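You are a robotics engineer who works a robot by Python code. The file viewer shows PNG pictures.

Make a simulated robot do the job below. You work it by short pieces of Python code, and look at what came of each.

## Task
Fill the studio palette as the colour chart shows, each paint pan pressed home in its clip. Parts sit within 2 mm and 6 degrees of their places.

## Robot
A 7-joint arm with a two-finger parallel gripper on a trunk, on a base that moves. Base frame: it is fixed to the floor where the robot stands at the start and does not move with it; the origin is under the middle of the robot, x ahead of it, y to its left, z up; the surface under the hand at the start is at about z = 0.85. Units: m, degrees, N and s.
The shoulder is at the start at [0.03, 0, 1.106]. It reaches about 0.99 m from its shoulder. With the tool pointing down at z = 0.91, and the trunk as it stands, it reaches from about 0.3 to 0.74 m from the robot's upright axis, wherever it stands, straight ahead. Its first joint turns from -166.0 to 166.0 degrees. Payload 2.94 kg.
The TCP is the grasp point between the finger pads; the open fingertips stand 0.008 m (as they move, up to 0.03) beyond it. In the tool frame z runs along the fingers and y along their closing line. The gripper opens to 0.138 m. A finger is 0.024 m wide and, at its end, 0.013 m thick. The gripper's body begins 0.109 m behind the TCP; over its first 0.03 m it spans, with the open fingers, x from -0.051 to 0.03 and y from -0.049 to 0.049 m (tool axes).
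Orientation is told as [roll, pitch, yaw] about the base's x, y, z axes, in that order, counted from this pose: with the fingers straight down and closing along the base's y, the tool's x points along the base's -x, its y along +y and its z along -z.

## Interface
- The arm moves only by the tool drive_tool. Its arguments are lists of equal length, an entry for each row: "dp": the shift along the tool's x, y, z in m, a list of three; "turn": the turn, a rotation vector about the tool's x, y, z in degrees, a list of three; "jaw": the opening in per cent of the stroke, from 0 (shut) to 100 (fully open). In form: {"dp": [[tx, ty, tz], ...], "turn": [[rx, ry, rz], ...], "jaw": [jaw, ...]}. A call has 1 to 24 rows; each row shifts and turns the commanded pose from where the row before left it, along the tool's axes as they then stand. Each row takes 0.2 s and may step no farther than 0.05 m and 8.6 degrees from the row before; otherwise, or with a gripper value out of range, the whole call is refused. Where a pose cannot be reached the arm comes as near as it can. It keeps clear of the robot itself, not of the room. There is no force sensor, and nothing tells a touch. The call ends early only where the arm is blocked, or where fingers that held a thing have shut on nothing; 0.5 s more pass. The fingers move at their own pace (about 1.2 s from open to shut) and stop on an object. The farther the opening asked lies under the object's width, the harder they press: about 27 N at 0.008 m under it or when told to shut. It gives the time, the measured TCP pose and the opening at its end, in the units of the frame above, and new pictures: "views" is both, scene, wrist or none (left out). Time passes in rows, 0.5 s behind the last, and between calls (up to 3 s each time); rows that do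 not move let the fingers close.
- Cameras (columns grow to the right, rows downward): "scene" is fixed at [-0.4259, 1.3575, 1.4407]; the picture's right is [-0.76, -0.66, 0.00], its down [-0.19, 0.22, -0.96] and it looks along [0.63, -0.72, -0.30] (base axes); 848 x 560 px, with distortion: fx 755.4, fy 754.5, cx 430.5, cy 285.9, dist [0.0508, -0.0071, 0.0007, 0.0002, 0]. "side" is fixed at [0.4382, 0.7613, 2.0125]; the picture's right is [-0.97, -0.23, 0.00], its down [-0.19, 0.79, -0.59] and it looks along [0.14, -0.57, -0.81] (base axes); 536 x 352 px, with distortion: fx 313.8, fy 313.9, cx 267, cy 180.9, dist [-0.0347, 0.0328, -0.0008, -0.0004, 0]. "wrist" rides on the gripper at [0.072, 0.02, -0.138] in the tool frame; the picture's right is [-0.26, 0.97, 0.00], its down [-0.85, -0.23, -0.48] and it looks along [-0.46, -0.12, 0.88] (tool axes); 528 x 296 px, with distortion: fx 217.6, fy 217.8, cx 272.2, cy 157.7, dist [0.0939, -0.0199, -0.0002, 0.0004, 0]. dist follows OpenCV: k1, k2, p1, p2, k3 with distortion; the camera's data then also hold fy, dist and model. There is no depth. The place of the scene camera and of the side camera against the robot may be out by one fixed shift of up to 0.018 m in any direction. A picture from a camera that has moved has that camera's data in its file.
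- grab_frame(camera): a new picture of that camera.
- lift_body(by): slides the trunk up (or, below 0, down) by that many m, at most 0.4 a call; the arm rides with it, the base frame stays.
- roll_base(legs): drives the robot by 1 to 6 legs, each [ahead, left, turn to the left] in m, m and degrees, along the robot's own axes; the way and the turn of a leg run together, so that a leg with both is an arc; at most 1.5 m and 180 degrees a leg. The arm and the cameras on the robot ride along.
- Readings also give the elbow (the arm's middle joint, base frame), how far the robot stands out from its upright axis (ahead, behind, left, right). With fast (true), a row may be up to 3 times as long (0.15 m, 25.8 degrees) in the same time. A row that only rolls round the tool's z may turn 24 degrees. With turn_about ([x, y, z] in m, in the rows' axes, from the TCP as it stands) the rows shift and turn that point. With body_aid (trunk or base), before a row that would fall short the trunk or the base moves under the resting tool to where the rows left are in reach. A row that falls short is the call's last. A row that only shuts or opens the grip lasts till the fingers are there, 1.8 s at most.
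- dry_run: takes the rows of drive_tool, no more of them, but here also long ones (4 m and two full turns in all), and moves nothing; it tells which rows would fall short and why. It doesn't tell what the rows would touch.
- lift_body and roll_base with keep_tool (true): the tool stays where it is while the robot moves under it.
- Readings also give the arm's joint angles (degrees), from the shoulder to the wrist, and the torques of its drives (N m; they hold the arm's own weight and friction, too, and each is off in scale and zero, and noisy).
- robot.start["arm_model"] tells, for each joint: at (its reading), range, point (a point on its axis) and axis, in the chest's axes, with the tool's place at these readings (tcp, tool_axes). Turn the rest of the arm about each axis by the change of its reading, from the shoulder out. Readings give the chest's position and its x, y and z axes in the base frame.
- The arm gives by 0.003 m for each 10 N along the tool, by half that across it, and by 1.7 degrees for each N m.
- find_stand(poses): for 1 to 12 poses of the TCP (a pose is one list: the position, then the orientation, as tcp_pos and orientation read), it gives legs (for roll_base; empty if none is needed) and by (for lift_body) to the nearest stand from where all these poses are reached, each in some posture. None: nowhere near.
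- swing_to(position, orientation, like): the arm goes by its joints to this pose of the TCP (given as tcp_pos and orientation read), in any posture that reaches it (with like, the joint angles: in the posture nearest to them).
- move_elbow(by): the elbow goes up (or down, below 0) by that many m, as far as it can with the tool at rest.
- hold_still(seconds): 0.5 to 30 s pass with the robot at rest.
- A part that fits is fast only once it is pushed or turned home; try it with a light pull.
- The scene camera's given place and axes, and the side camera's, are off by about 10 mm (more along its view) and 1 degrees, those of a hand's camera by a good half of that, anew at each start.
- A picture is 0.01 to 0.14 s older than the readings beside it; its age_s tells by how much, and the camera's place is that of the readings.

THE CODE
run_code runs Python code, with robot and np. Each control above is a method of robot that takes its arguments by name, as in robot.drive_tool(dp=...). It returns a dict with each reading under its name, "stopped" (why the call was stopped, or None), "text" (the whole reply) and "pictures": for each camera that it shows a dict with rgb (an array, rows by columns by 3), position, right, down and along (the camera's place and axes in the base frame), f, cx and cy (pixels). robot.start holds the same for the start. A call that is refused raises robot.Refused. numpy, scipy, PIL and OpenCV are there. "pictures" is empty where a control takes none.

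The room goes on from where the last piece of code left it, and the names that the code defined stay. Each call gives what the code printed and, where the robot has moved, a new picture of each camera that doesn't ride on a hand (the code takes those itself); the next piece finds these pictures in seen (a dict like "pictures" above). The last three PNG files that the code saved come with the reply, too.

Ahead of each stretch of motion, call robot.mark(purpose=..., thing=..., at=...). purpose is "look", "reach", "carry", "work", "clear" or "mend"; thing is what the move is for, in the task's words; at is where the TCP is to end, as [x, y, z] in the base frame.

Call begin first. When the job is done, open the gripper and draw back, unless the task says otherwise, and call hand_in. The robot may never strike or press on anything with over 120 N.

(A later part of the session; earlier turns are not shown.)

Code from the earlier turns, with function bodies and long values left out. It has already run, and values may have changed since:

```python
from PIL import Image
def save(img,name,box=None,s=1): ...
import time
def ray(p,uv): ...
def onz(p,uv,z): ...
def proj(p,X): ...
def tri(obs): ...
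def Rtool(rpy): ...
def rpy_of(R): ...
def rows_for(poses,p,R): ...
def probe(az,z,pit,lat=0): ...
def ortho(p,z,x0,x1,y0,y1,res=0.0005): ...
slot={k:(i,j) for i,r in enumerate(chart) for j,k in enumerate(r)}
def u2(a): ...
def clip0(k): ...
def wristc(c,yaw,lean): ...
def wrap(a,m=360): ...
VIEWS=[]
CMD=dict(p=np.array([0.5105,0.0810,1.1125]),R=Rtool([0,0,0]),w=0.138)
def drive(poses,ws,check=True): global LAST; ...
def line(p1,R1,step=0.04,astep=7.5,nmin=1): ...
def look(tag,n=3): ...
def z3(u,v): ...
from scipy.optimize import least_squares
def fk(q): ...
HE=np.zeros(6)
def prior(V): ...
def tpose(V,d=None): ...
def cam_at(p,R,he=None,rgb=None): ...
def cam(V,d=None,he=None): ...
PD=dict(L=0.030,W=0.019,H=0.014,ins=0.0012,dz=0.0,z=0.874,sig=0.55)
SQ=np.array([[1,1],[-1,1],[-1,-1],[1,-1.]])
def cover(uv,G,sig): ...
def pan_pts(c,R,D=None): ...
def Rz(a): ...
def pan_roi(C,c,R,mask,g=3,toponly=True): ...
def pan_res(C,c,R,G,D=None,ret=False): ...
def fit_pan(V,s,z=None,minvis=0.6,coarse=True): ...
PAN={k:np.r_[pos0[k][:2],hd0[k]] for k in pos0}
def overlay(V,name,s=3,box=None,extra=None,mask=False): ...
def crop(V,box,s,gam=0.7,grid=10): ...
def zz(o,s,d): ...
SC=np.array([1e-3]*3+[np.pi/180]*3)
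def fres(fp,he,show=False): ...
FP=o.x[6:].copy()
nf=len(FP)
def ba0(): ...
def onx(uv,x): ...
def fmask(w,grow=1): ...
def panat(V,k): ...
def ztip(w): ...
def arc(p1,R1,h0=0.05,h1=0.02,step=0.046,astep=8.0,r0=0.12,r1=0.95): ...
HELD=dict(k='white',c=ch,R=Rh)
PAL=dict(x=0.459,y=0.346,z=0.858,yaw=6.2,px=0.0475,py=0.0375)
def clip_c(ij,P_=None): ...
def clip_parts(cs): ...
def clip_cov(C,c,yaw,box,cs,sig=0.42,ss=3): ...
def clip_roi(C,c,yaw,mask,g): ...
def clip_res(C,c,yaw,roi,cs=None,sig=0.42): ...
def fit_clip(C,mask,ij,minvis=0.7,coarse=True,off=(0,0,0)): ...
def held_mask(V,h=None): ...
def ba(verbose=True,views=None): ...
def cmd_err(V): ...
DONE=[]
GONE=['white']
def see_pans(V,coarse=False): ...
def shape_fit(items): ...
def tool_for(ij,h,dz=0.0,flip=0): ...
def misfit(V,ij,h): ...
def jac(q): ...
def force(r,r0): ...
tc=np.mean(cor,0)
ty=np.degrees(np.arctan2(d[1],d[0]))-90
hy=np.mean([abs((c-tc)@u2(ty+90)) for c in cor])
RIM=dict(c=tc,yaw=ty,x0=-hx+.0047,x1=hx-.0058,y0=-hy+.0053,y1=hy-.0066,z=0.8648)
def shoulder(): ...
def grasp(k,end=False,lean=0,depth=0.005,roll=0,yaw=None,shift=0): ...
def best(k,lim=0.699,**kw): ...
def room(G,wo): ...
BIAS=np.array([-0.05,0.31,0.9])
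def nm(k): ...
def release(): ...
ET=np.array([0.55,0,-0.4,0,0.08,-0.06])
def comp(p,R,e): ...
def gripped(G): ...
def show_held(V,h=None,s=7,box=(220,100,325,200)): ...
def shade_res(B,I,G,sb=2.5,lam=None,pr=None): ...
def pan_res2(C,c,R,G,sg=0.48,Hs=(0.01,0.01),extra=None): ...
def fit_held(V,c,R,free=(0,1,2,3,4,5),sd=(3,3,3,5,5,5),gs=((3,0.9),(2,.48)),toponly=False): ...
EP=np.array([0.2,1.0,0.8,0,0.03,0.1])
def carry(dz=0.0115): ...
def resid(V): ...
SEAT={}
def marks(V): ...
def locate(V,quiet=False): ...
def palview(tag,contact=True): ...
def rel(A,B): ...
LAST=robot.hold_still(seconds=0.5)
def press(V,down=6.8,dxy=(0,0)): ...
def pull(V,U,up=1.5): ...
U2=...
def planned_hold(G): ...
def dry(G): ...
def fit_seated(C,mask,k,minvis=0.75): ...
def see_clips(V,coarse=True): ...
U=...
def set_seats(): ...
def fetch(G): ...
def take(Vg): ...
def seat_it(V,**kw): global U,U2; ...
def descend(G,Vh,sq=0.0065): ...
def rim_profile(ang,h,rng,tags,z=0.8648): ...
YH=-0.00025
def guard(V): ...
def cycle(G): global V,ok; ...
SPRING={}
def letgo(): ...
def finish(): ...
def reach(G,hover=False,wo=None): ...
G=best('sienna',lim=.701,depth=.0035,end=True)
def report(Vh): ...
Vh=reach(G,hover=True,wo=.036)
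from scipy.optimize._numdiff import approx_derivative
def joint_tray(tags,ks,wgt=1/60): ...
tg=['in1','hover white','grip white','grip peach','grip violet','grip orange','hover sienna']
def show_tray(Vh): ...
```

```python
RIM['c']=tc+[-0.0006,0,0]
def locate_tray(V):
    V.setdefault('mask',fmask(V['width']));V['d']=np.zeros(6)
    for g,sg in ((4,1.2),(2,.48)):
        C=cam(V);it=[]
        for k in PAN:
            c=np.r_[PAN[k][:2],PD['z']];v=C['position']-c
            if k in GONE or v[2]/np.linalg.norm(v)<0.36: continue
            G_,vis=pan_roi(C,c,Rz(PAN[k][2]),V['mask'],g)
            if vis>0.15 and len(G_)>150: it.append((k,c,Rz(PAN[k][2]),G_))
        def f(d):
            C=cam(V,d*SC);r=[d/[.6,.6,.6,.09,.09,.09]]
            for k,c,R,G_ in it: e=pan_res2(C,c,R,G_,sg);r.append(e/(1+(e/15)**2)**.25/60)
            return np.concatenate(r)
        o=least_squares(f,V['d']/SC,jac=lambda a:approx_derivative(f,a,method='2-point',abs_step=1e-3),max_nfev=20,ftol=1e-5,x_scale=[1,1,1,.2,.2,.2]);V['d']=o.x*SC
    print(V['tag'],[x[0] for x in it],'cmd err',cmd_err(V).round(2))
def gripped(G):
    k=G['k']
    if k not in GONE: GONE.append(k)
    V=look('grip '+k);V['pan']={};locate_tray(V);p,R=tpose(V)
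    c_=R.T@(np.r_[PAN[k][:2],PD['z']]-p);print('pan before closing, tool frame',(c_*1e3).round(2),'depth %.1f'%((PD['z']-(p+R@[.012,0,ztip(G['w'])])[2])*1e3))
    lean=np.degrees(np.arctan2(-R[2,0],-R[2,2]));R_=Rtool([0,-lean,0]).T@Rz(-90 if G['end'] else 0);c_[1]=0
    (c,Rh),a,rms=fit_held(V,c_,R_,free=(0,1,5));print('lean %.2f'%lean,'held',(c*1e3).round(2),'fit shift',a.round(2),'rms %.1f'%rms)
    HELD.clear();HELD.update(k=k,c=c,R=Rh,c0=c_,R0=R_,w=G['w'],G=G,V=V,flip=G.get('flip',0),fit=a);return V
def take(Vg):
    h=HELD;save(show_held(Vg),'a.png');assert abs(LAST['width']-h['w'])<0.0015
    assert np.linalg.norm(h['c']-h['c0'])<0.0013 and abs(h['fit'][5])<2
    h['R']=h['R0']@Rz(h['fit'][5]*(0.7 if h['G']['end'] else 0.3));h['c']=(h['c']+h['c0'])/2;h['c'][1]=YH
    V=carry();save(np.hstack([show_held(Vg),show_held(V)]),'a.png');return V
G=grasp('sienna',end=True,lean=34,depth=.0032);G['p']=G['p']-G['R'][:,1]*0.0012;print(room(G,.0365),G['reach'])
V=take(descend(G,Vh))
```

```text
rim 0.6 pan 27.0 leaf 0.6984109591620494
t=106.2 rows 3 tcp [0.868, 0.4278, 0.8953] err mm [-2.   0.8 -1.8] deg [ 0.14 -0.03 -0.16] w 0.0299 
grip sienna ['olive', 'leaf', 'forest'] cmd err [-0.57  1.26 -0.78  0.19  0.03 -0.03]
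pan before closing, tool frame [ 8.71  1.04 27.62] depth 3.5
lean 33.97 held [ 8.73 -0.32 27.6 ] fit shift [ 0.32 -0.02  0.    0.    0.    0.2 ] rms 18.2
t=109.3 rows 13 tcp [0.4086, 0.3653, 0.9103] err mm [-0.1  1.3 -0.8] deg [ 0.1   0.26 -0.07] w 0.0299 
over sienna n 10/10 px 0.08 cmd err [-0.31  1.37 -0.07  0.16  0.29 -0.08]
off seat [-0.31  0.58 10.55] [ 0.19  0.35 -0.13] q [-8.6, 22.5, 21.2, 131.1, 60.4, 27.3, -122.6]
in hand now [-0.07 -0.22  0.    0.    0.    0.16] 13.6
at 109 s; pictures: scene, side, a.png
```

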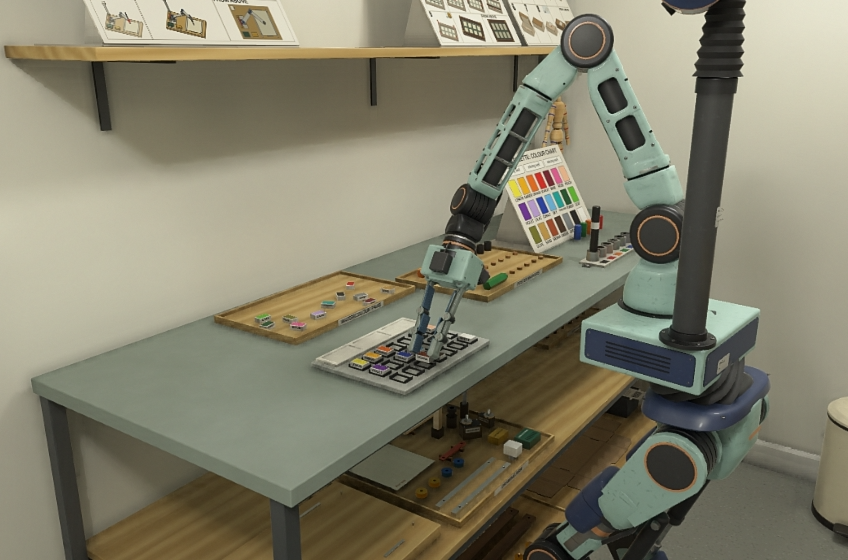

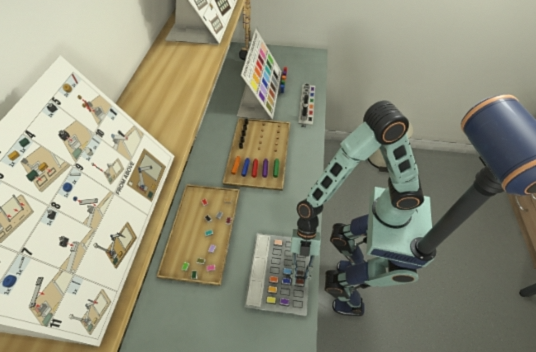

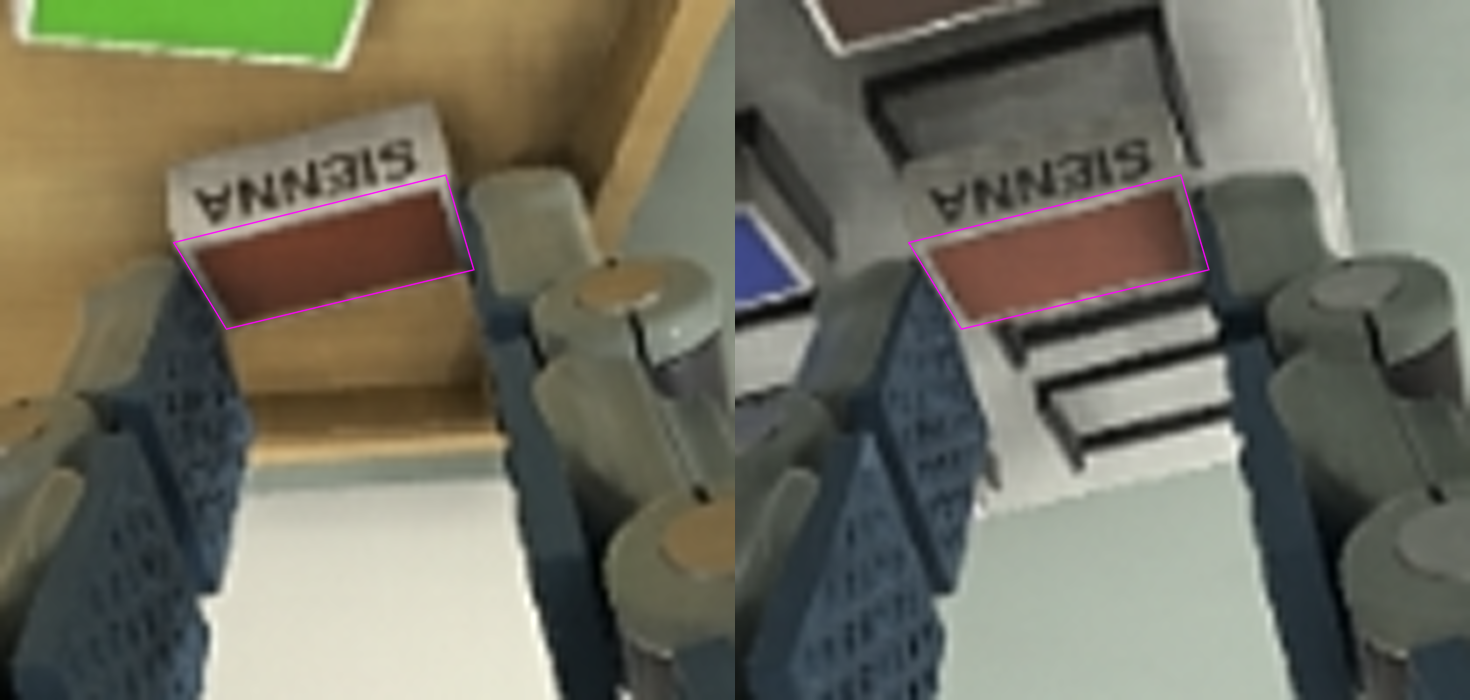

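```python
guard(V);ok=seat_it(V)
```

```text
t=110.4 rows 5 tcp [0.4091, 0.3663, 0.8992] err mm [0.2 1.3 4.4] deg [ 0.21  0.11 -0.18] w 0.0299 
press sienna n 10/10 px 0.10 cmd err [-0.17  0.69  4.85  0.36  0.18 -0.19]
   off seat [ 0.15  0.98 -0.78] [ 0.38  0.22 -0.24] torques [-1.47, -5.84, 0.41, -2.32, -0.29, -0.43, 0.03]
   force [1.3 1.7 7.1]
t=111.1 rows 3 tcp [0.4091, 0.3664, 0.8992] err mm [-0.1  2.6 -1.9] deg [ 0.1   0.18 -0.22] w 0.0299 
pull sienna n 10/10 px 0.10 cmd err [-0.38  2.   -1.3   0.16  0.19 -0.12]
   off seat [ 0.14  0.98 -0.75] [ 0.19  0.25 -0.17] torques [-0.67, -9.46, 1.99, -6.44, 0.6, 1.06, 0.09]
   moved under pull [ 0.    0.    0.02 -0.2   0.01  0.07] force [-0.6 -0.1 -3.6] HOLDS
at 111 s; pictures: scene, side, a.png
```

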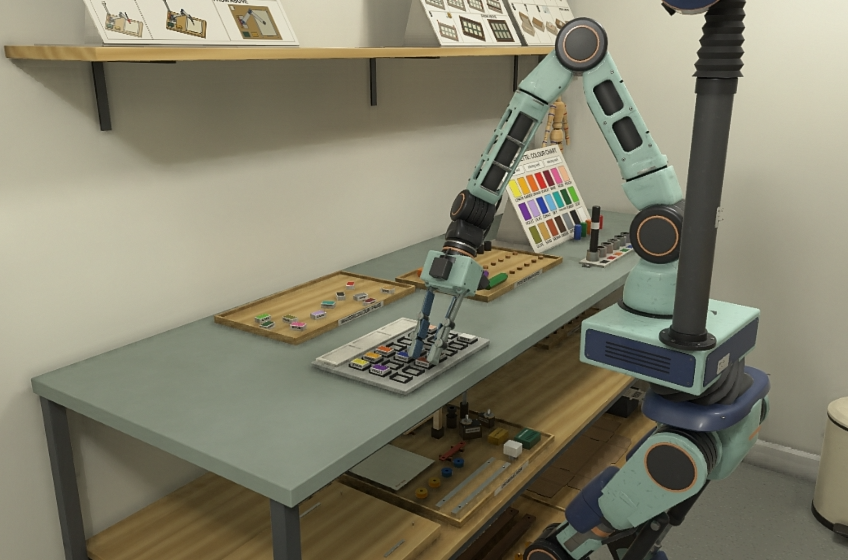

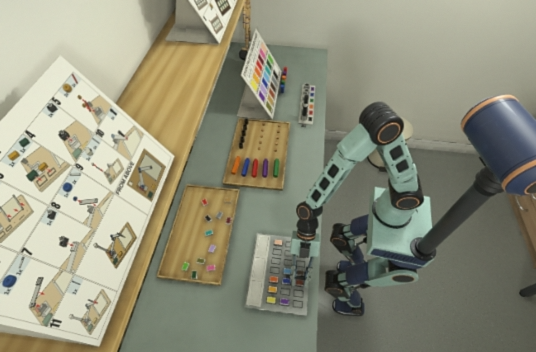

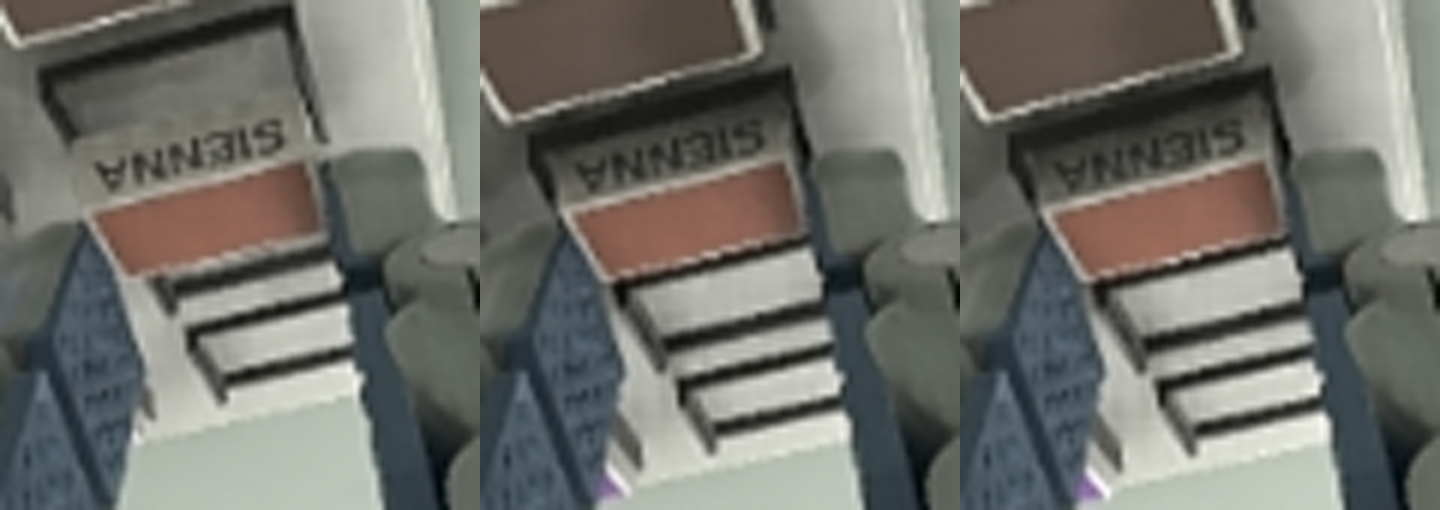

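```python
SH=0.011
def set_seats():
    for k in slot: SEAT[k]=clip_c(slot[k])+[0,0,SH]
def byt(t): return [X for X in VIEWS if X['tag']==t]
def pairs():
    return [(k,byt('grip '+k)[-1],(byt('press '+k) or byt('pull '+k))[0]) for k in slot if byt('grip '+k) and (byt('press '+k) or byt('pull '+k))]
def closure():
    for k,A,B in pairs():
        p,R=tpose(A);q,Q=tpose(B);print('  ',k,((R.T@(np.r_[PAN[k][:2],PD['z']]-p)-Q.T@(SEAT[k]-q))*1e3)[[0,2]].round(2),'y at seat %.2f'%((Q.T@(SEAT[k]-q))[1]*1e3))
def ba2():
    global SH
    prs=pairs();use=[id(x) for k,A,B in prs for x in (A,B)]
    Vs=[V for V in VIEWS if id(V) in use or (not V.get('contact') and V['tag'].split()[0]!='open' and len(marks(V)[0])>=2)];iv={id(V):i for i,V in enumerate(Vs)}
    ks=list(PAN);P0=np.array([PAN[k][:2] for k in ks])*1000;nv=len(Vs);b=14+nf;pk=['x','y','z','yaw','px','py'];psc=np.array([1e3,1e3,1e3,1,1e3,1e3]);sl=list(slot)
    OB=[]
    for V in Vs:
        idx=[ks.index(k) for k in V.get('pan',{})]+[21+list(slot.values()).index(ij) for ij in V.get('clip',{})]+[42+sl.index(k) for k in V.get('seat',{})]
        X,U_=marks(V)
        if not len(X): OB.append(None);continue
        v=cam(V)['position']-X;el=v[:,2]/np.linalg.norm(v,axis=1);OB.append((idx,U_,np.where(el>.45,.1,np.where(el>.33,.2,.5))[:,None]))
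    def parts(a):
        he=a[:6]*SC;z=a[6]/1000;P_=dict(zip(pk,a[7:13]/psc));fp=a[14:b];ds=a[b:b+6*nv].reshape(-1,6);Pp=a[b+6*nv:].reshape(-1,2)/1000
        CC=np.array([clip_c(ij,P_) for ij in slot.values()]);X=np.vstack([np.c_[Pp,np.full(21,z)],CC+[0,0,.002],CC+[0,0,a[13]/1e3]])
        r=[np.r_[fres(fp,he)/0.4,(fp[2]-8)/0.4,(fp[3]-29.8)/0.4,a[:3]/6,a[3:6]/0.6,(Pp*1000-P0).ravel()/2]]
        for V,d,o in zip(Vs,ds,OB):
            r.append(np.r_[d/[.55,.55,.55,.08,.08,.08],((proj(cam(V,d*SC,he),X[o[0]])-o[1])/o[2]).ravel() if o else []])
        for k,A,B in prs:
            p,R=tpose(A,ds[iv[id(A)]]*SC);q,Q=tpose(B,ds[iv[id(B)]]*SC);r.append((R.T@(X[ks.index(k)]-p)-Q.T@(X[42+sl.index(k)]-q))[[0,2]]*1e3/0.2)
        return r
    a0=np.r_[HE/SC,PD['z']*1e3,np.array([PAL[k] for k in pk])*psc,SH*1e3,FP,np.concatenate([V.get('d',np.zeros(6))/SC for V in Vs]),P0.ravel()]
    pr=parts(a0);S=np.zeros((sum(map(len,pr)),len(a0)),bool);S[:,:b]=1;S[:,b+6*nv:]=1;n=len(pr[0])
    for i,x in enumerate(pr[1:]):
        for j in ([i] if i<nv else [iv[id(y)] for y in prs[i-nv][1:]]): S[n:n+len(x),b+6*j:b+6*j+6]=1
        n+=len(x)
    f=lambda a:np.concatenate(parts(a))
    o=least_squares(f,a0,jac=lambda a:approx_derivative(f,a,method='2-point',abs_step=1e-4,sparsity=S).toarray(),loss='soft_l1',f_scale=1.5,max_nfev=12,ftol=1e-5);a=o.x
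    HE[:]=a[:6]*SC;PD['z']=a[6]/1000;PAL.update(zip(pk,a[7:13]/psc));SH=a[13]/1e3;FP[:]=a[14:b]
    for k,v in zip(ks,a[b+6*nv:].reshape(-1,2)): PAN[k][:2]=v/1000
    for V,d in zip(Vs,a[b:b+6*nv].reshape(-1,6)): V['d']=d*SC
    set_seats();BIAS[2]=SH*1e3-10;RIM['z']=PD['z']-.0025;print(a[:14].round(2),FP[:4].round(2))
closure();t=time.time();ba2();print(time.time()-t);closure()
```

```text
lemon [0.35 0.11] y at seat -0.73
   amber [-0.01  0.44] y at seat -0.40
   orange [0.2 1. ] y at seat -0.05
   peach [0.43 0.73] y at seat -0.34
   violet [0.77 0.77] y at seat -0.72
   cobalt [-0.43  1.03] y at seat -0.40
   sky [1.17 0.05] y at seat -0.31
   sienna [-0.38  1.21] y at seat -0.11
   umber [0.79 0.45] y at seat -0.36
   white [0.11 0.5 ] y at seat -0.39
[ -1.23   1.63   8.84  -0.2   -0.1    0.6  868.57 458.45 341.15 861.35   5.79  47.    37.05  10.95] [11.75  0.65  7.91 29.48]
6.011542797088623
   lemon [ 0.31 -0.37] y at seat -0.28
   amber [-0.3  -0.04] y at seat -0.09
   orange [0.29 0.7 ] y at seat -0.03
   peach [-0.12  0.25] y at seat -0.13
   violet [0.13 0.34] y at seat -0.35
   cobalt [-0.69  0.49] y at seat -0.12
   sky [ 0.15 -0.24] y at seat -0.10
   sienna [-0.22  0.73] y at seat -0.14
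   umber [0.09 0.16] y at seat -0.15
   white [0.05 0.1 ] y at seat -0.21
at 111 s; pictures: none, as the robot has not moved
```

```python
YH=-0.00015
def letgo():
    h=HELD;k=h['k'];p,R=CMD['p'].copy(),CMD['R']
    robot.mark(purpose='clear',thing=nm(k),at=p.round(4).tolist())
    drive([(p,R)],[h['w']+(0.004 if h['G']['end'] else 0.005)])
    Va=look('open '+k);Va['mask']=held_mask(Va);see_clips(Va);locate(Va,True);d=rel(U2,Va);SPRING[k]=d[2]
    f=fit_seated(cam(Va),fmask(Va['width']),k,0.5)
    print(k,'hand sprang',d[:3],'pan off centre',(Rz(PAL['yaw']).T@(f['c']-SEAT[k])*1e3).round(2)[:2] if f else None)
    return d[2]
see_clips(U2);locate(U2)
finish()
G=best('leaf',lim=.701,depth=.0033,end=True);G['flip']=180;print(dry(G));V=fetch(G)
```

```text
pull sienna n 10/10 px 0.08 cmd err [-0.5   1.98 -1.57  0.13  0.18 -0.13]
t=111.7 rows 1 tcp [0.4078, 0.365, 0.9007] err mm [-1.4  1.2 -0.4] deg [0.1  0.26 0.03] w 0.034 
sienna hand sprang [ 0.76 -0.7   1.38] pan off centre [-0.02 -0.08]
every row is in reach | wrist 0.469
leaf yaw -1.1 lean 28 rim 12.5 pan 28.4 forest
t=116.9 rows 20 tcp [0.8324, 0.4123, 0.8966] err mm [ 0.6  0.8 -0.8] deg [-0.21  0.11 -0.27] w 0.0298 
grip leaf ['black', 'turquoise', 'lilac', 'olive', 'rose', 'forest'] cmd err [-0.18  2.46 -0.02 -0.1   0.02 -0.11]
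pan before closing, tool frame [ 9.11 -1.87 27.8 ] depth 2.9
lean 27.98 held [ 9.05 -0.05 27.82] fit shift [ 0.05  0.06  0.    0.    0.   -0.01] rms 17.3
[-43.5, 76.2, -46.8, 32.7, 33.6, 55.2, 25.9]
t=120.2 rows 14 tcp [0.4693, 0.2356, 0.9117] err mm [-0.1  0.9 -0.1] deg [ 0.06  0.1  -0.04] w 0.0298 
over leaf n 4/7 px 0.08 cmd err [ 0.32  0.9   0.66  0.05 -0.    0.2 ]
off seat [ 0.39 -0.02 11.3 ] [0.06 0.07 0.15] q [-93.1, 62.0, -75.0, 108.4, 36.1, 65.3, 89.2]
in hand now [ 0.07 -0.02  0.    0.    0.   -0.12] 23.32
at 120 s; pictures: scene, side, a.png
```

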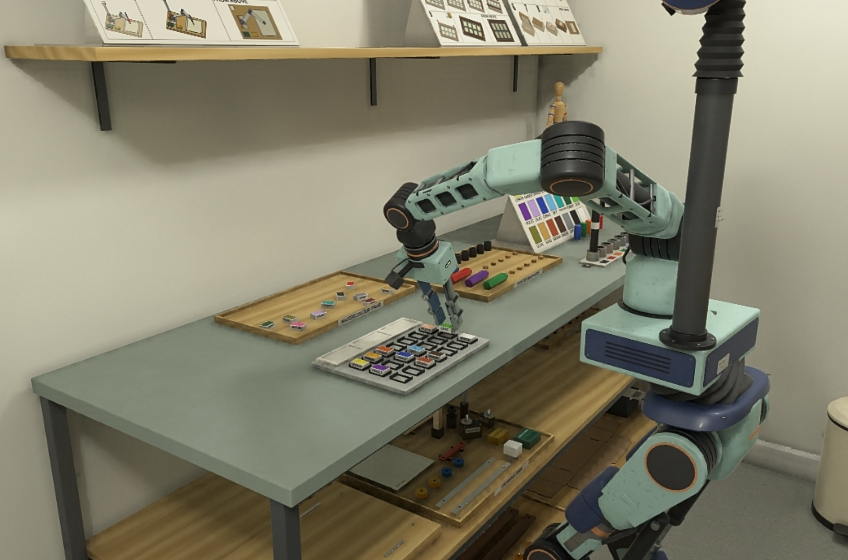

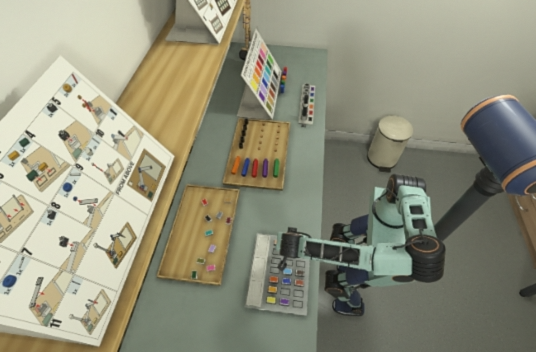

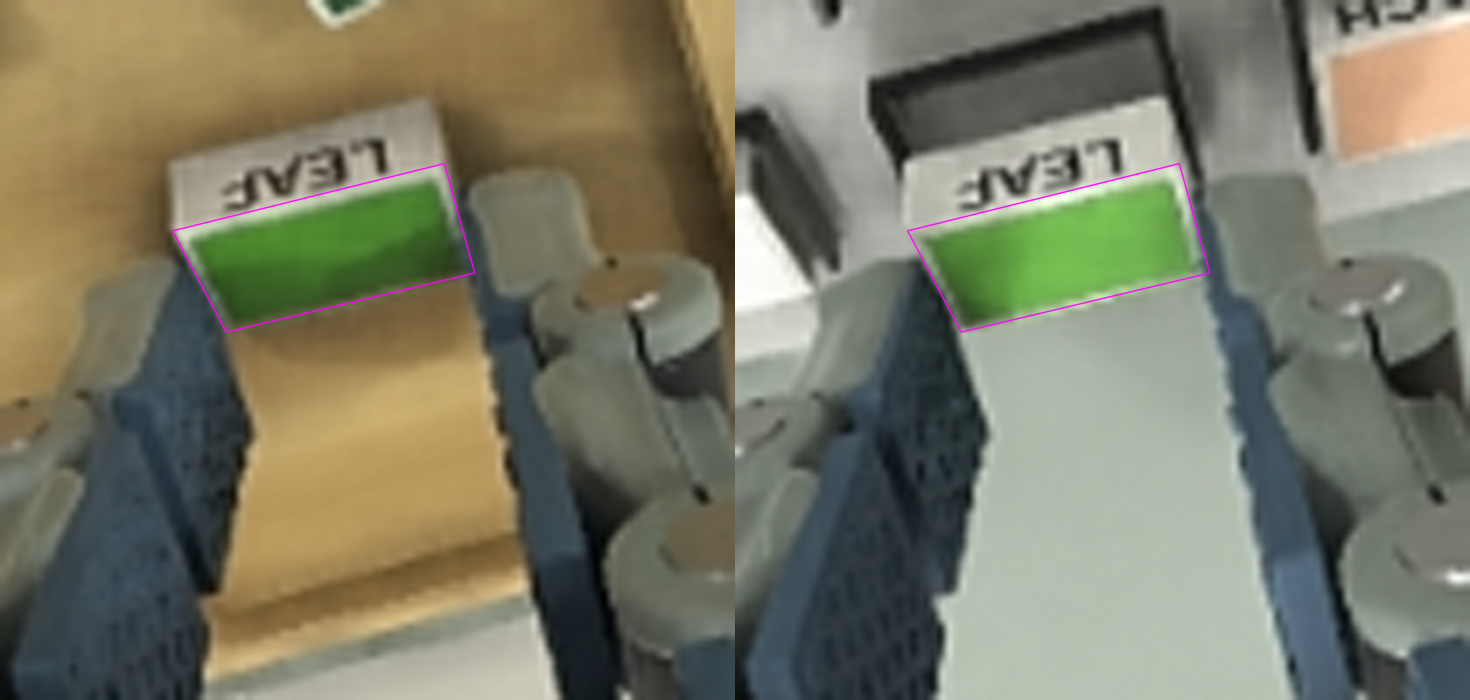

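```python
def show_pal(V):
    ex=[pan_pts(SEAT[k],Rz(PAL['yaw']))[:4] if k in DONE else np.c_[SQ*[.017,.0116],np.full(4,.006)]@Rz(PAL['yaw']).T+clip_c(slot[k]) for k in slot]
    overlay(V,'w.png',extra=ex);X,U_=marks(V);print(list(V['clip'])+list(V['seat']),(proj(cam(V),X)-U_).round(2).tolist())
show_pal(V)
```

```text
[(0, 5), (1, 4), (1, 5), (2, 4), (2, 5), 'peach', 'white'] [[-0.06, -0.0], [-0.37, 0.4], [0.27, -0.25], [-0.11, 0.04], [0.17, -0.07], [0.06, 0.04], [0.78, -0.23]]
at 120 s; pictures: w.png
```

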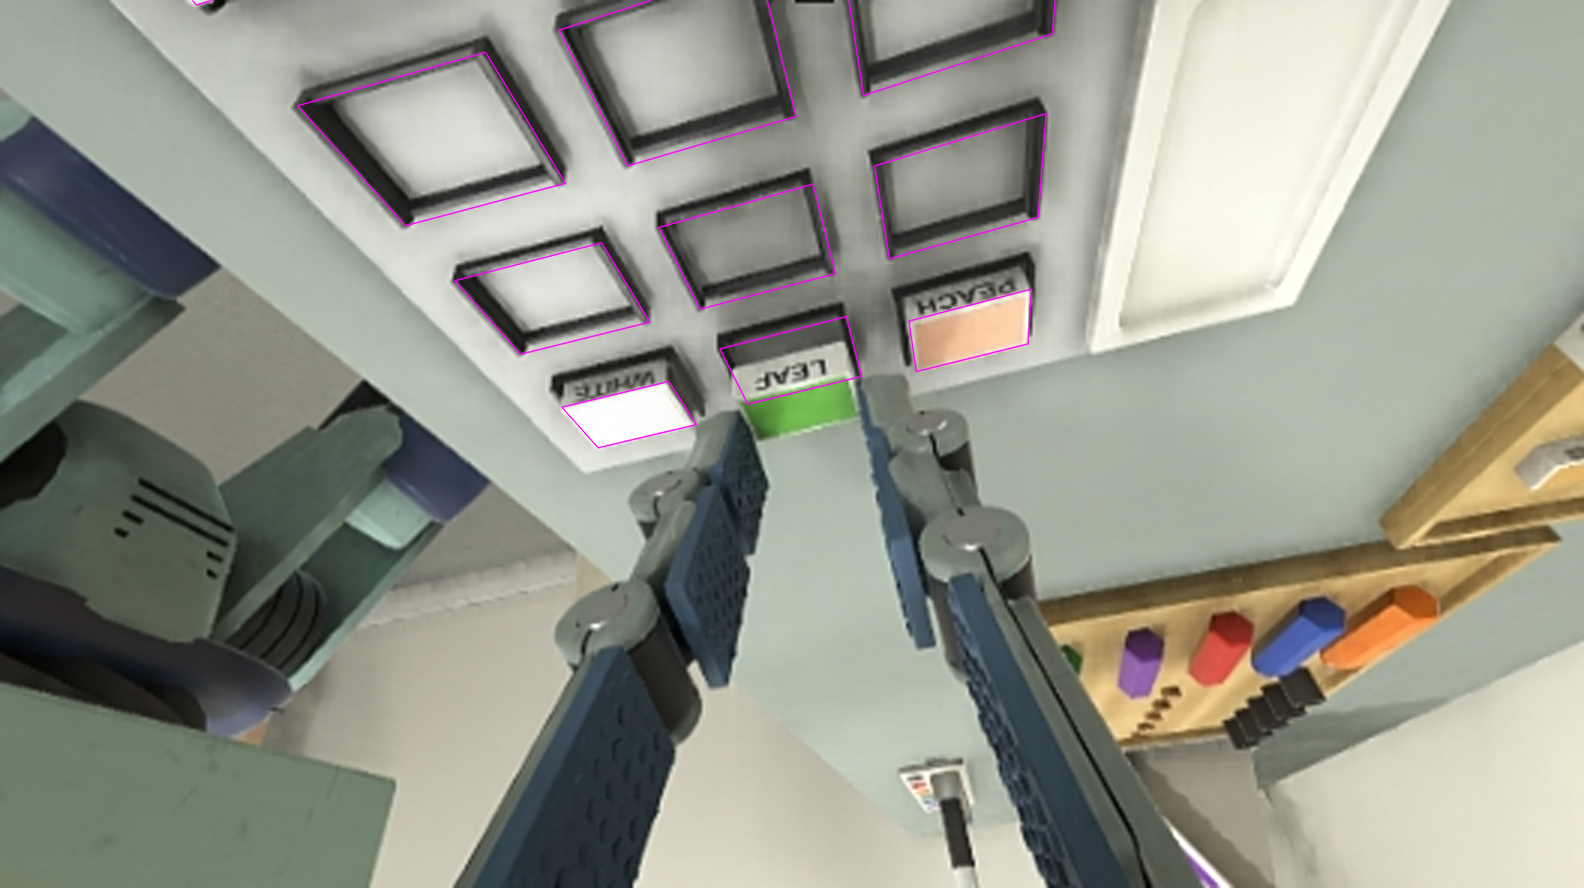

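```python
_see=see_clips
def see_clips(V,coarse=True):
    _see(V,coarse);V['seat'].pop('white',None)
guard(V);ok=seat_it(V)
```

```text
t=121.3 rows 5 tcp [0.4689, 0.2348, 0.901] err mm [-0.2  1.5  6.6] deg [-0.04  0.09  0.26] w 0.0298 
press leaf n 5/6 px 0.09 cmd err [-0.21  2.03  6.63  0.03 -0.17  0.42]
   off seat [-0.31 -0.25 -0.07] [ 0.02 -0.1   0.37] torques [0.3, -8.57, -3.59, -1.63, 0.86, -0.71, 0.04]
   force [-2.2  0.8 13.6]
t=122.0 rows 3 tcp [0.4689, 0.2348, 0.901] err mm [ 0.1  0.  -0.7] deg [-0.04  0.09  0.16] w 0.0298 
pull leaf n 5/6 px 0.10 cmd err [ 0.14  0.48 -0.68  0.06 -0.15  0.41]
   off seat [-0.34 -0.26 -0.07] [ 0.05 -0.08  0.36] torques [-0.37, -10.64, -7.49, -3.28, -1.05, 0.11, -0.02]
   moved under pull [-0.02 -0.02  0.    0.02  0.01 -0.01] force [-0.4  0.1 -0.4] HOLDS
at 122 s; pictures: scene, side, a.png
```

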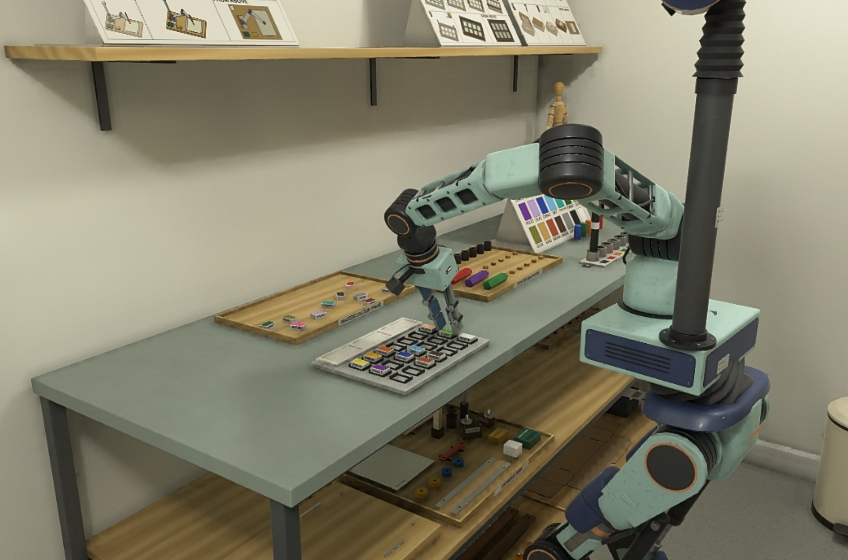

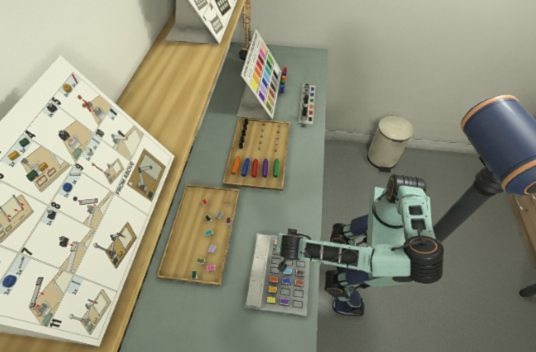

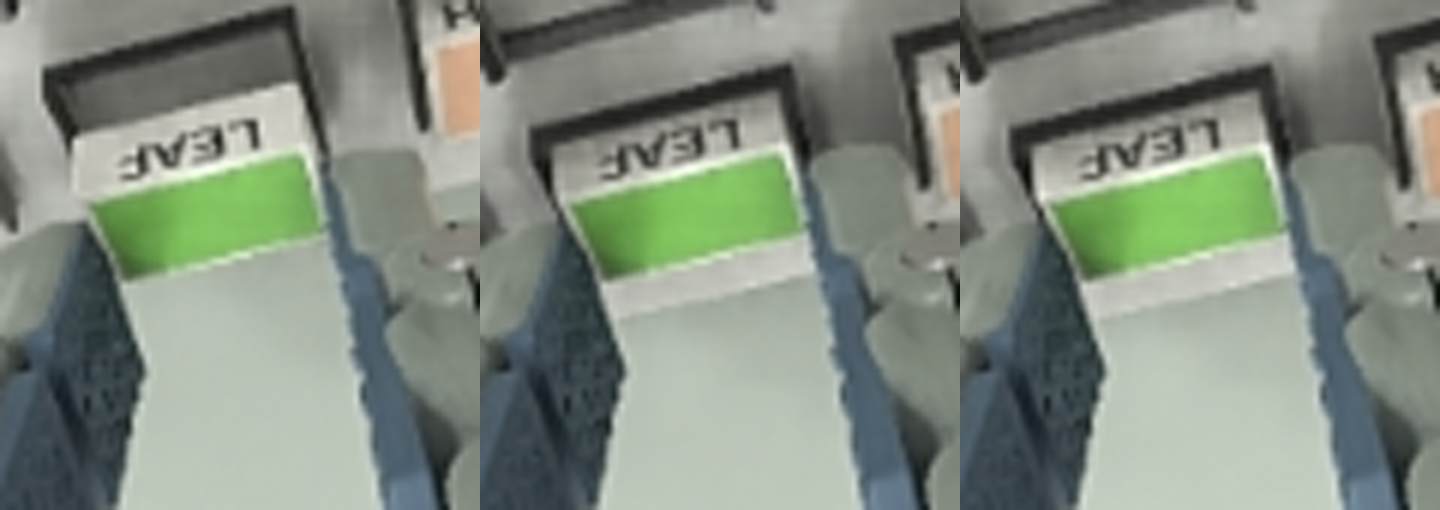

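```python
drive([(CMD['p']+HELD['a']*0.0005,CMD['R'])]*2,[CMD['w']]*2);U2=palview('pull2');d=rel(U,U2);print(d,force(LAST,V['r']));assert d[2]<0.3
def pull(V,U,up=1.55):
    h=HELD;ex=np.clip(0.5*(cmd_err(V)[2]+0.2),-0.3,0.4)
    p=h['seat']+Rz(PAL['yaw'])@(U['off']*[.7,.7,1])/1e3+h['a']*up/1e3+[0,0,ex/1e3];R=CMD['R']
    r=drive([(p,R)]*3,[CMD['w']]*3)
    U2=palview('pull');d=rel(U,U2);print('   moved under pull',d,'force',force(r,V['r']).round(1),'HOLDS' if d[2]<0.35 else 'LOOSE?')
    save(np.hstack([crop(X,(232,100,312,185),6,0.85) for X in (V,U,U2)]),'a.png');U2['moved']=d;return U2
finish()
ET[:]=[-0.1,1.3,-0.3,0.05,0,0]
G=best('forest',lim=.701,depth=.0023,end=True);print(G['lean'],G['yaw'],dry(G))
Vh=reach(G,hover=True,wo=.038);locate_tray(Vh);show_tray(Vh)
```

```text
t=122.5 rows 2 tcp [0.4689, 0.2348, 0.901] err mm [ 0.1 -0.1 -1.2] deg [-0.04  0.09  0.16] w 0.0298 
pull2 leaf n 5/6 px 0.11 cmd err [ 0.17  0.39 -1.07  0.06 -0.13  0.43]
   off seat [-0.33 -0.24 -0.02] [ 0.05 -0.06  0.38] torques [-0.88, -11.05, -7.74, -5.17, -0.76, 0.03, 0.04]
[-0.01 -0.01  0.02  0.07  0.03  0.01] [-1.98668033 -2.46802797 -1.17635822]
t=123.3 rows 1 tcp [0.469, 0.2358, 0.9011] err mm [ 0.2  0.9 -1.1] deg [-0.23 -0.01  0.21] w 0.0344 
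leaf hand sprang [-0.51  1.13  1.22] pan off centre [-0.41 -0.11]
19 16.527380543584854 every row is in reach | wrist 0.392
t=127.0 rows 17 tcp [0.7918, 0.4346, 0.9061] err mm [-0.6  1.7 -1.6] deg [-0.25  0.02 -0.12] w 0.0383 
hover forest n 4/4 px 0.10 cmd err [-0.75  1.92 -0.06 -0.27  0.1  -0.04]
hover forest ['turquoise', 'lilac', 'olive', 'rose', 'forest'] cmd err [-0.72  1.91 -0.07 -0.27  0.07 -0.05]
at 127 s; pictures: scene, side, w.png
```

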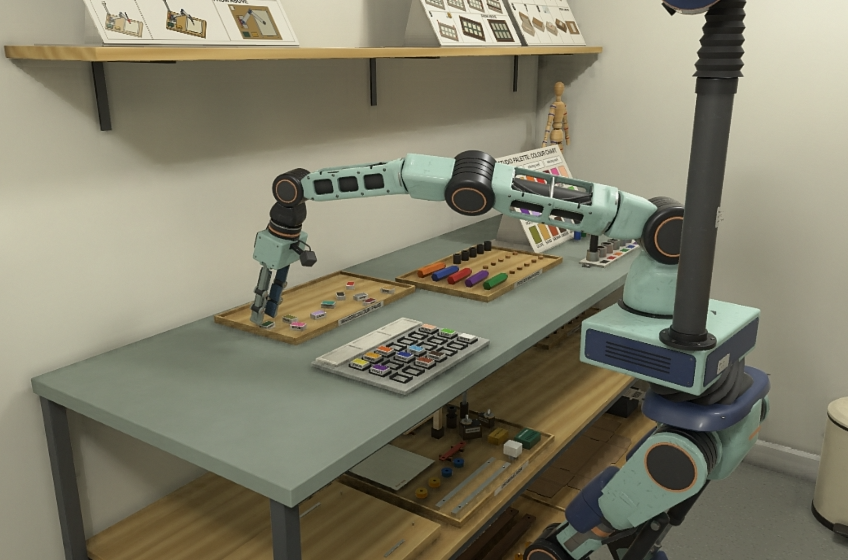

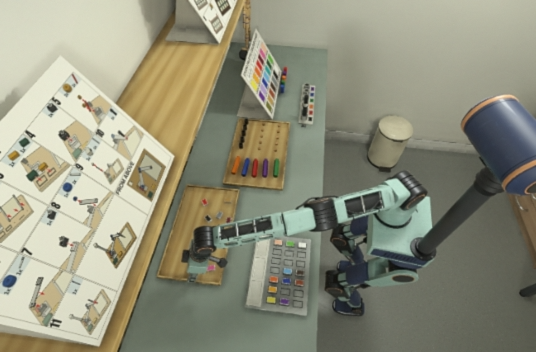

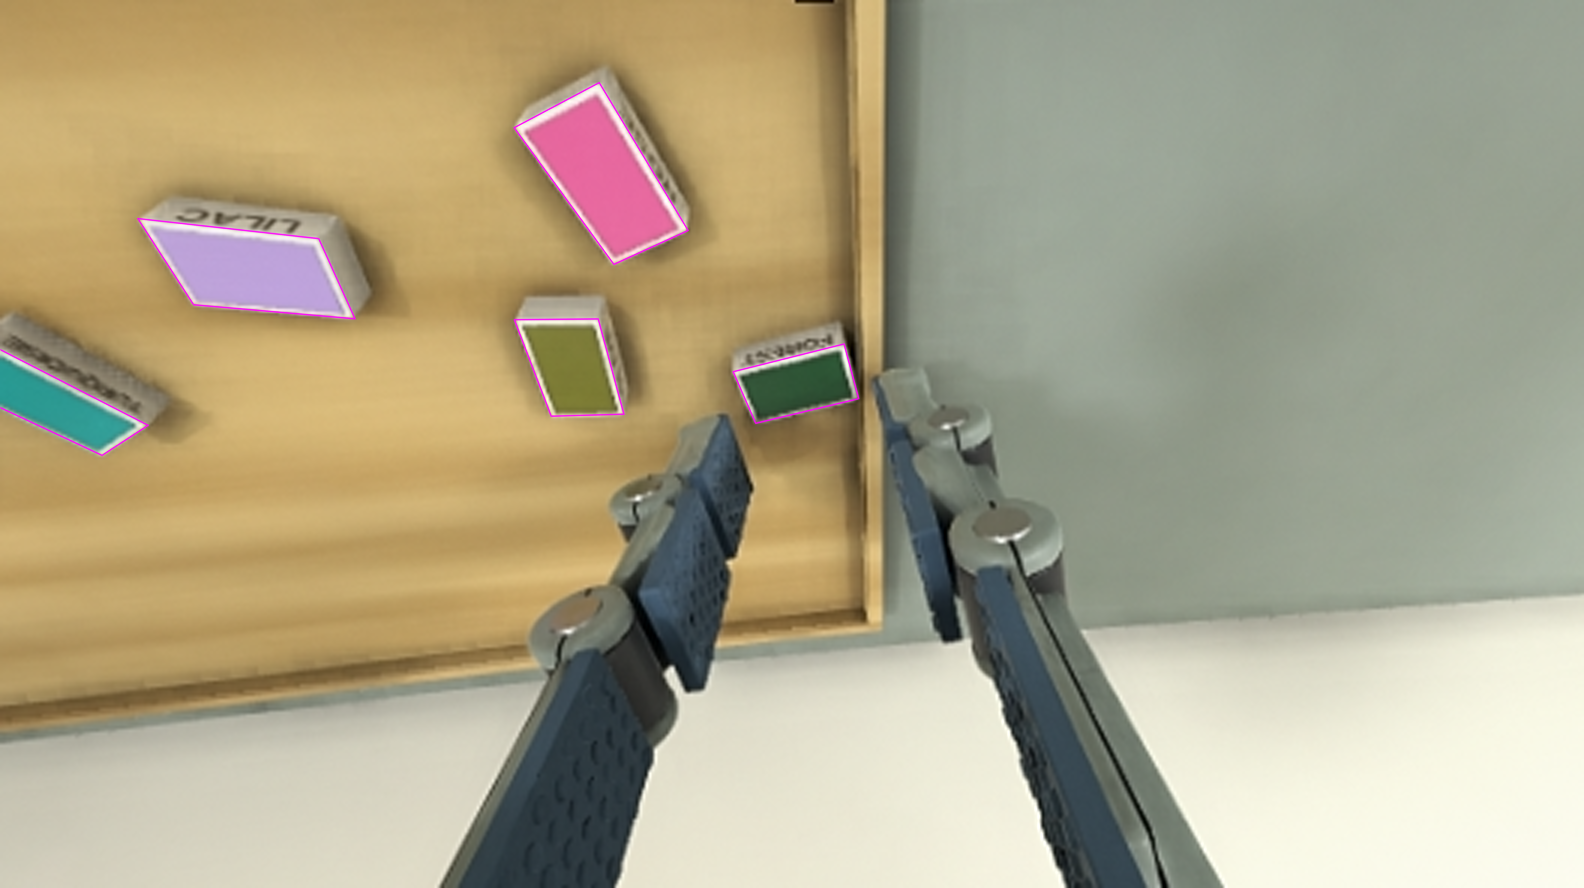

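```python
G=grasp('forest',end=True,lean=19,depth=.0022);V=take(descend(G,Vh));Image.open('a.png').save('b.png');guard(V);ok=seat_it(V)
```

```text
t=128.8 rows 3 tcp [0.7923, 0.4333, 0.8968] err mm [-0.8  1.  -1.5] deg [ 0.21  0.11 -0.01] w 0.0299 
grip forest ['turquoise', 'lilac', 'olive', 'rose'] cmd err [ 0.15  2.04  0.42  0.21  0.03 -0.13]
pan before closing, tool frame [10.56 -0.12 28.25] depth 1.7
lean 19.18 held [10.68 -0.08 28.2 ] fit shift [ 0.08 -0.13  0.    0.    0.    0.21] rms 15.3
t=131.9 rows 13 tcp [0.4635, 0.2682, 0.9137] err mm [-2.3  0.9  0.6] deg [-0.    0.2  -0.09] w 0.0299 
over forest n 9/9 px 0.08 cmd err [-0.71  1.18  0.22 -0.1   0.32  0.02]
off seat [-0.79  0.3  10.88] [-0.06  0.41 -0.03] q [-28.6, 20.2, -10.0, 124.0, 37.6, 37.9, -106.6]
in hand now [-0.04 -0.07  0.    0.    0.    0.  ] 15.89
t=133.0 rows 5 tcp [0.4648, 0.2692, 0.9021] err mm [-1.7  1.1  6.3] deg [ 0.    0.11 -0.02] w 0.0299 
press forest n 9/9 px 0.07 cmd err [-0.62  0.42  6.19 -0.06  0.3  -0.06]
   off seat [ 0.02  0.32 -0.47] [-0.02  0.39 -0.11] torques [0.0, -5.51, 0.01, -3.33, -0.08, -1.29, -0.07]
   force [-0.3 -0.1 11.3]
t=133.7 rows 3 tcp [0.4648, 0.2692, 0.9021] err mm [-1.8  2.2 -1.3] deg [-0.1   0.1  -0.02] w 0.0299 
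pull forest n 9/9 px 0.07 cmd err [-0.8   1.49 -1.54 -0.09  0.25 -0.04]
   off seat [-0.01  0.31 -0.55] [-0.06  0.33 -0.09] torques [-0.6, -10.29, 0.6, -7.95, 0.92, 0.05, 0.0]
   moved under pull [-0.03 -0.01 -0.1  -0.03 -0.07  0.02] force [-1.7 -2.9  0. ] HOLDS
at 134 s; pictures: scene, side, b.png, a.png
```

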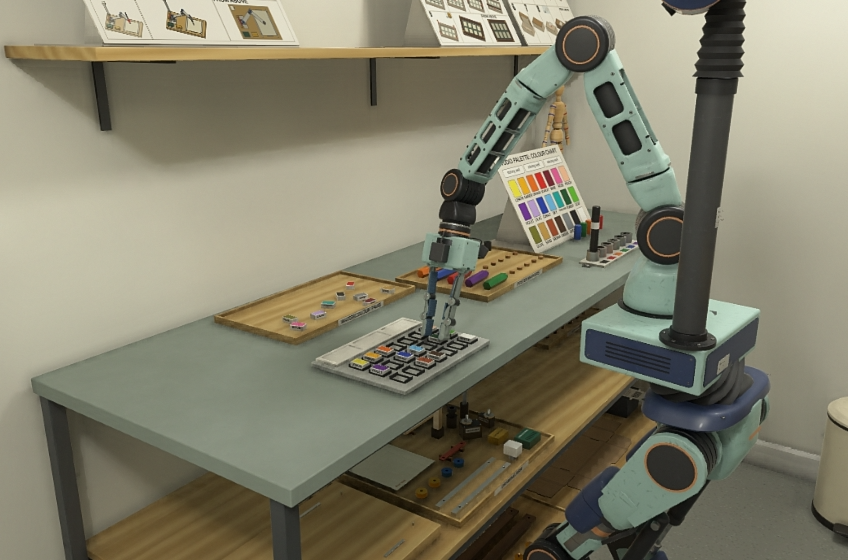

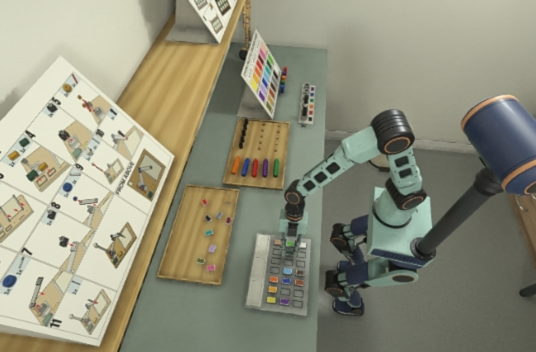

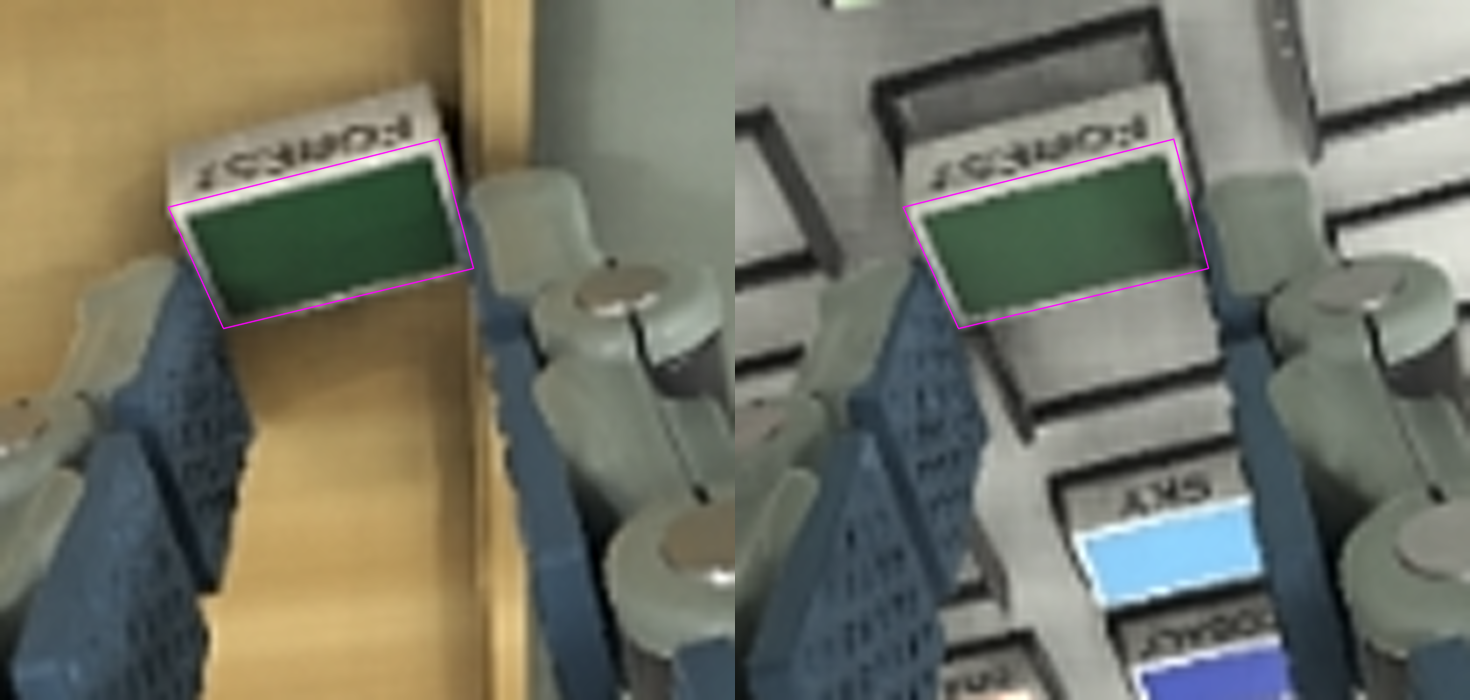

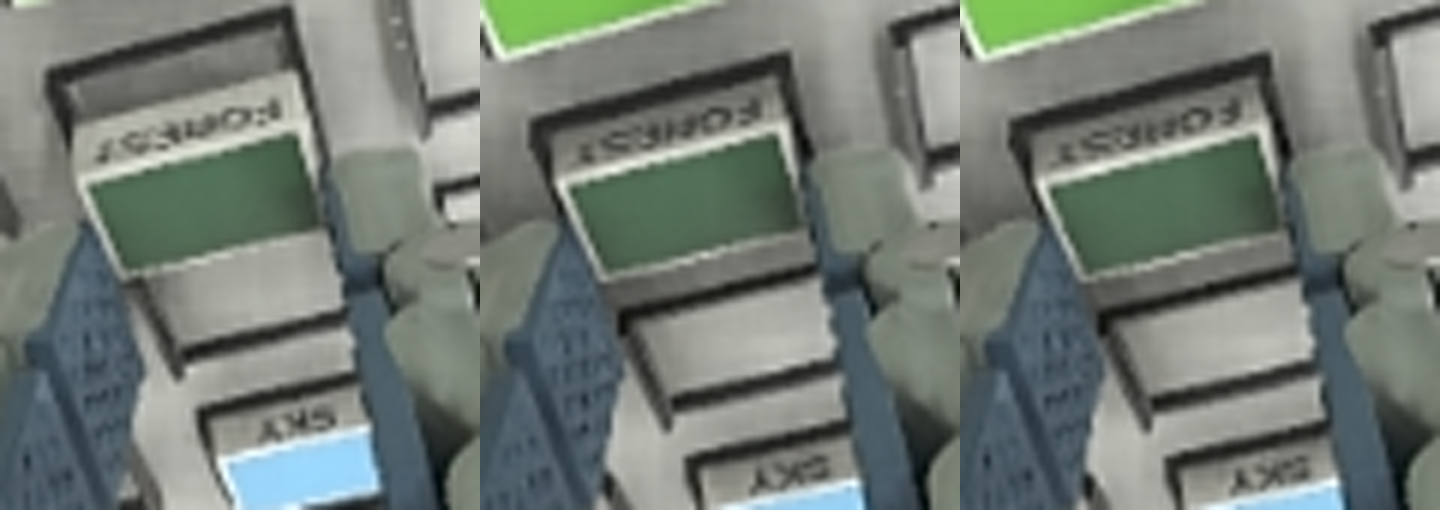

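```python
assert ok;finish();ET[:]=[0,0.8,-0.1,0.05,0,0];EP[:]=[-0.15,1.0,0.1,0,0,0.05]
cycle(best('red',lim=.701,depth=.0053))
```

```text
t=134.3 rows 1 tcp [0.4668, 0.2686, 0.9028] err mm [ 0.2  1.6 -0.6] deg [-0.1   0.19  0.01] w 0.0342 
forest hand sprang [1.5  0.27 0.94] pan off centre [-0.06  0.06]
red yaw -47.5 lean 23 rim 56.9 pan 57.4 sand
Traceback (most recent call last):
  File "code56", line 7, in cycle
    V=fetch(G);Image.open('a.png').save('b.png');guard(V);ok=seat_it(V)
  File "code44", line 7, in fetch
    Vg=reach(G);print(LAST['joint angles']);return take(Vg)
  File "code57", line 22, in reach
    drive(ps,[w0]*3+[wo]*(len(ps)-4)+[G['w']-0.0065]);return gripped(G)
    ~~~~~^^^^^^^^^^^^^^^^^^^^^^^^^^^^^^^^^^^^^^^^^^^^
  File "code12", line 10, in drive
    t=robot.dry_run(dp=dp,turn=tn,jaw=jaw)['text']
      ~~~~~~~~~~~~~^^^^^^^^^^^^^^^^^^^^^^^
Refused: dp must be a list of 1 to 24 entries
at 134 s; pictures: scene, side
```

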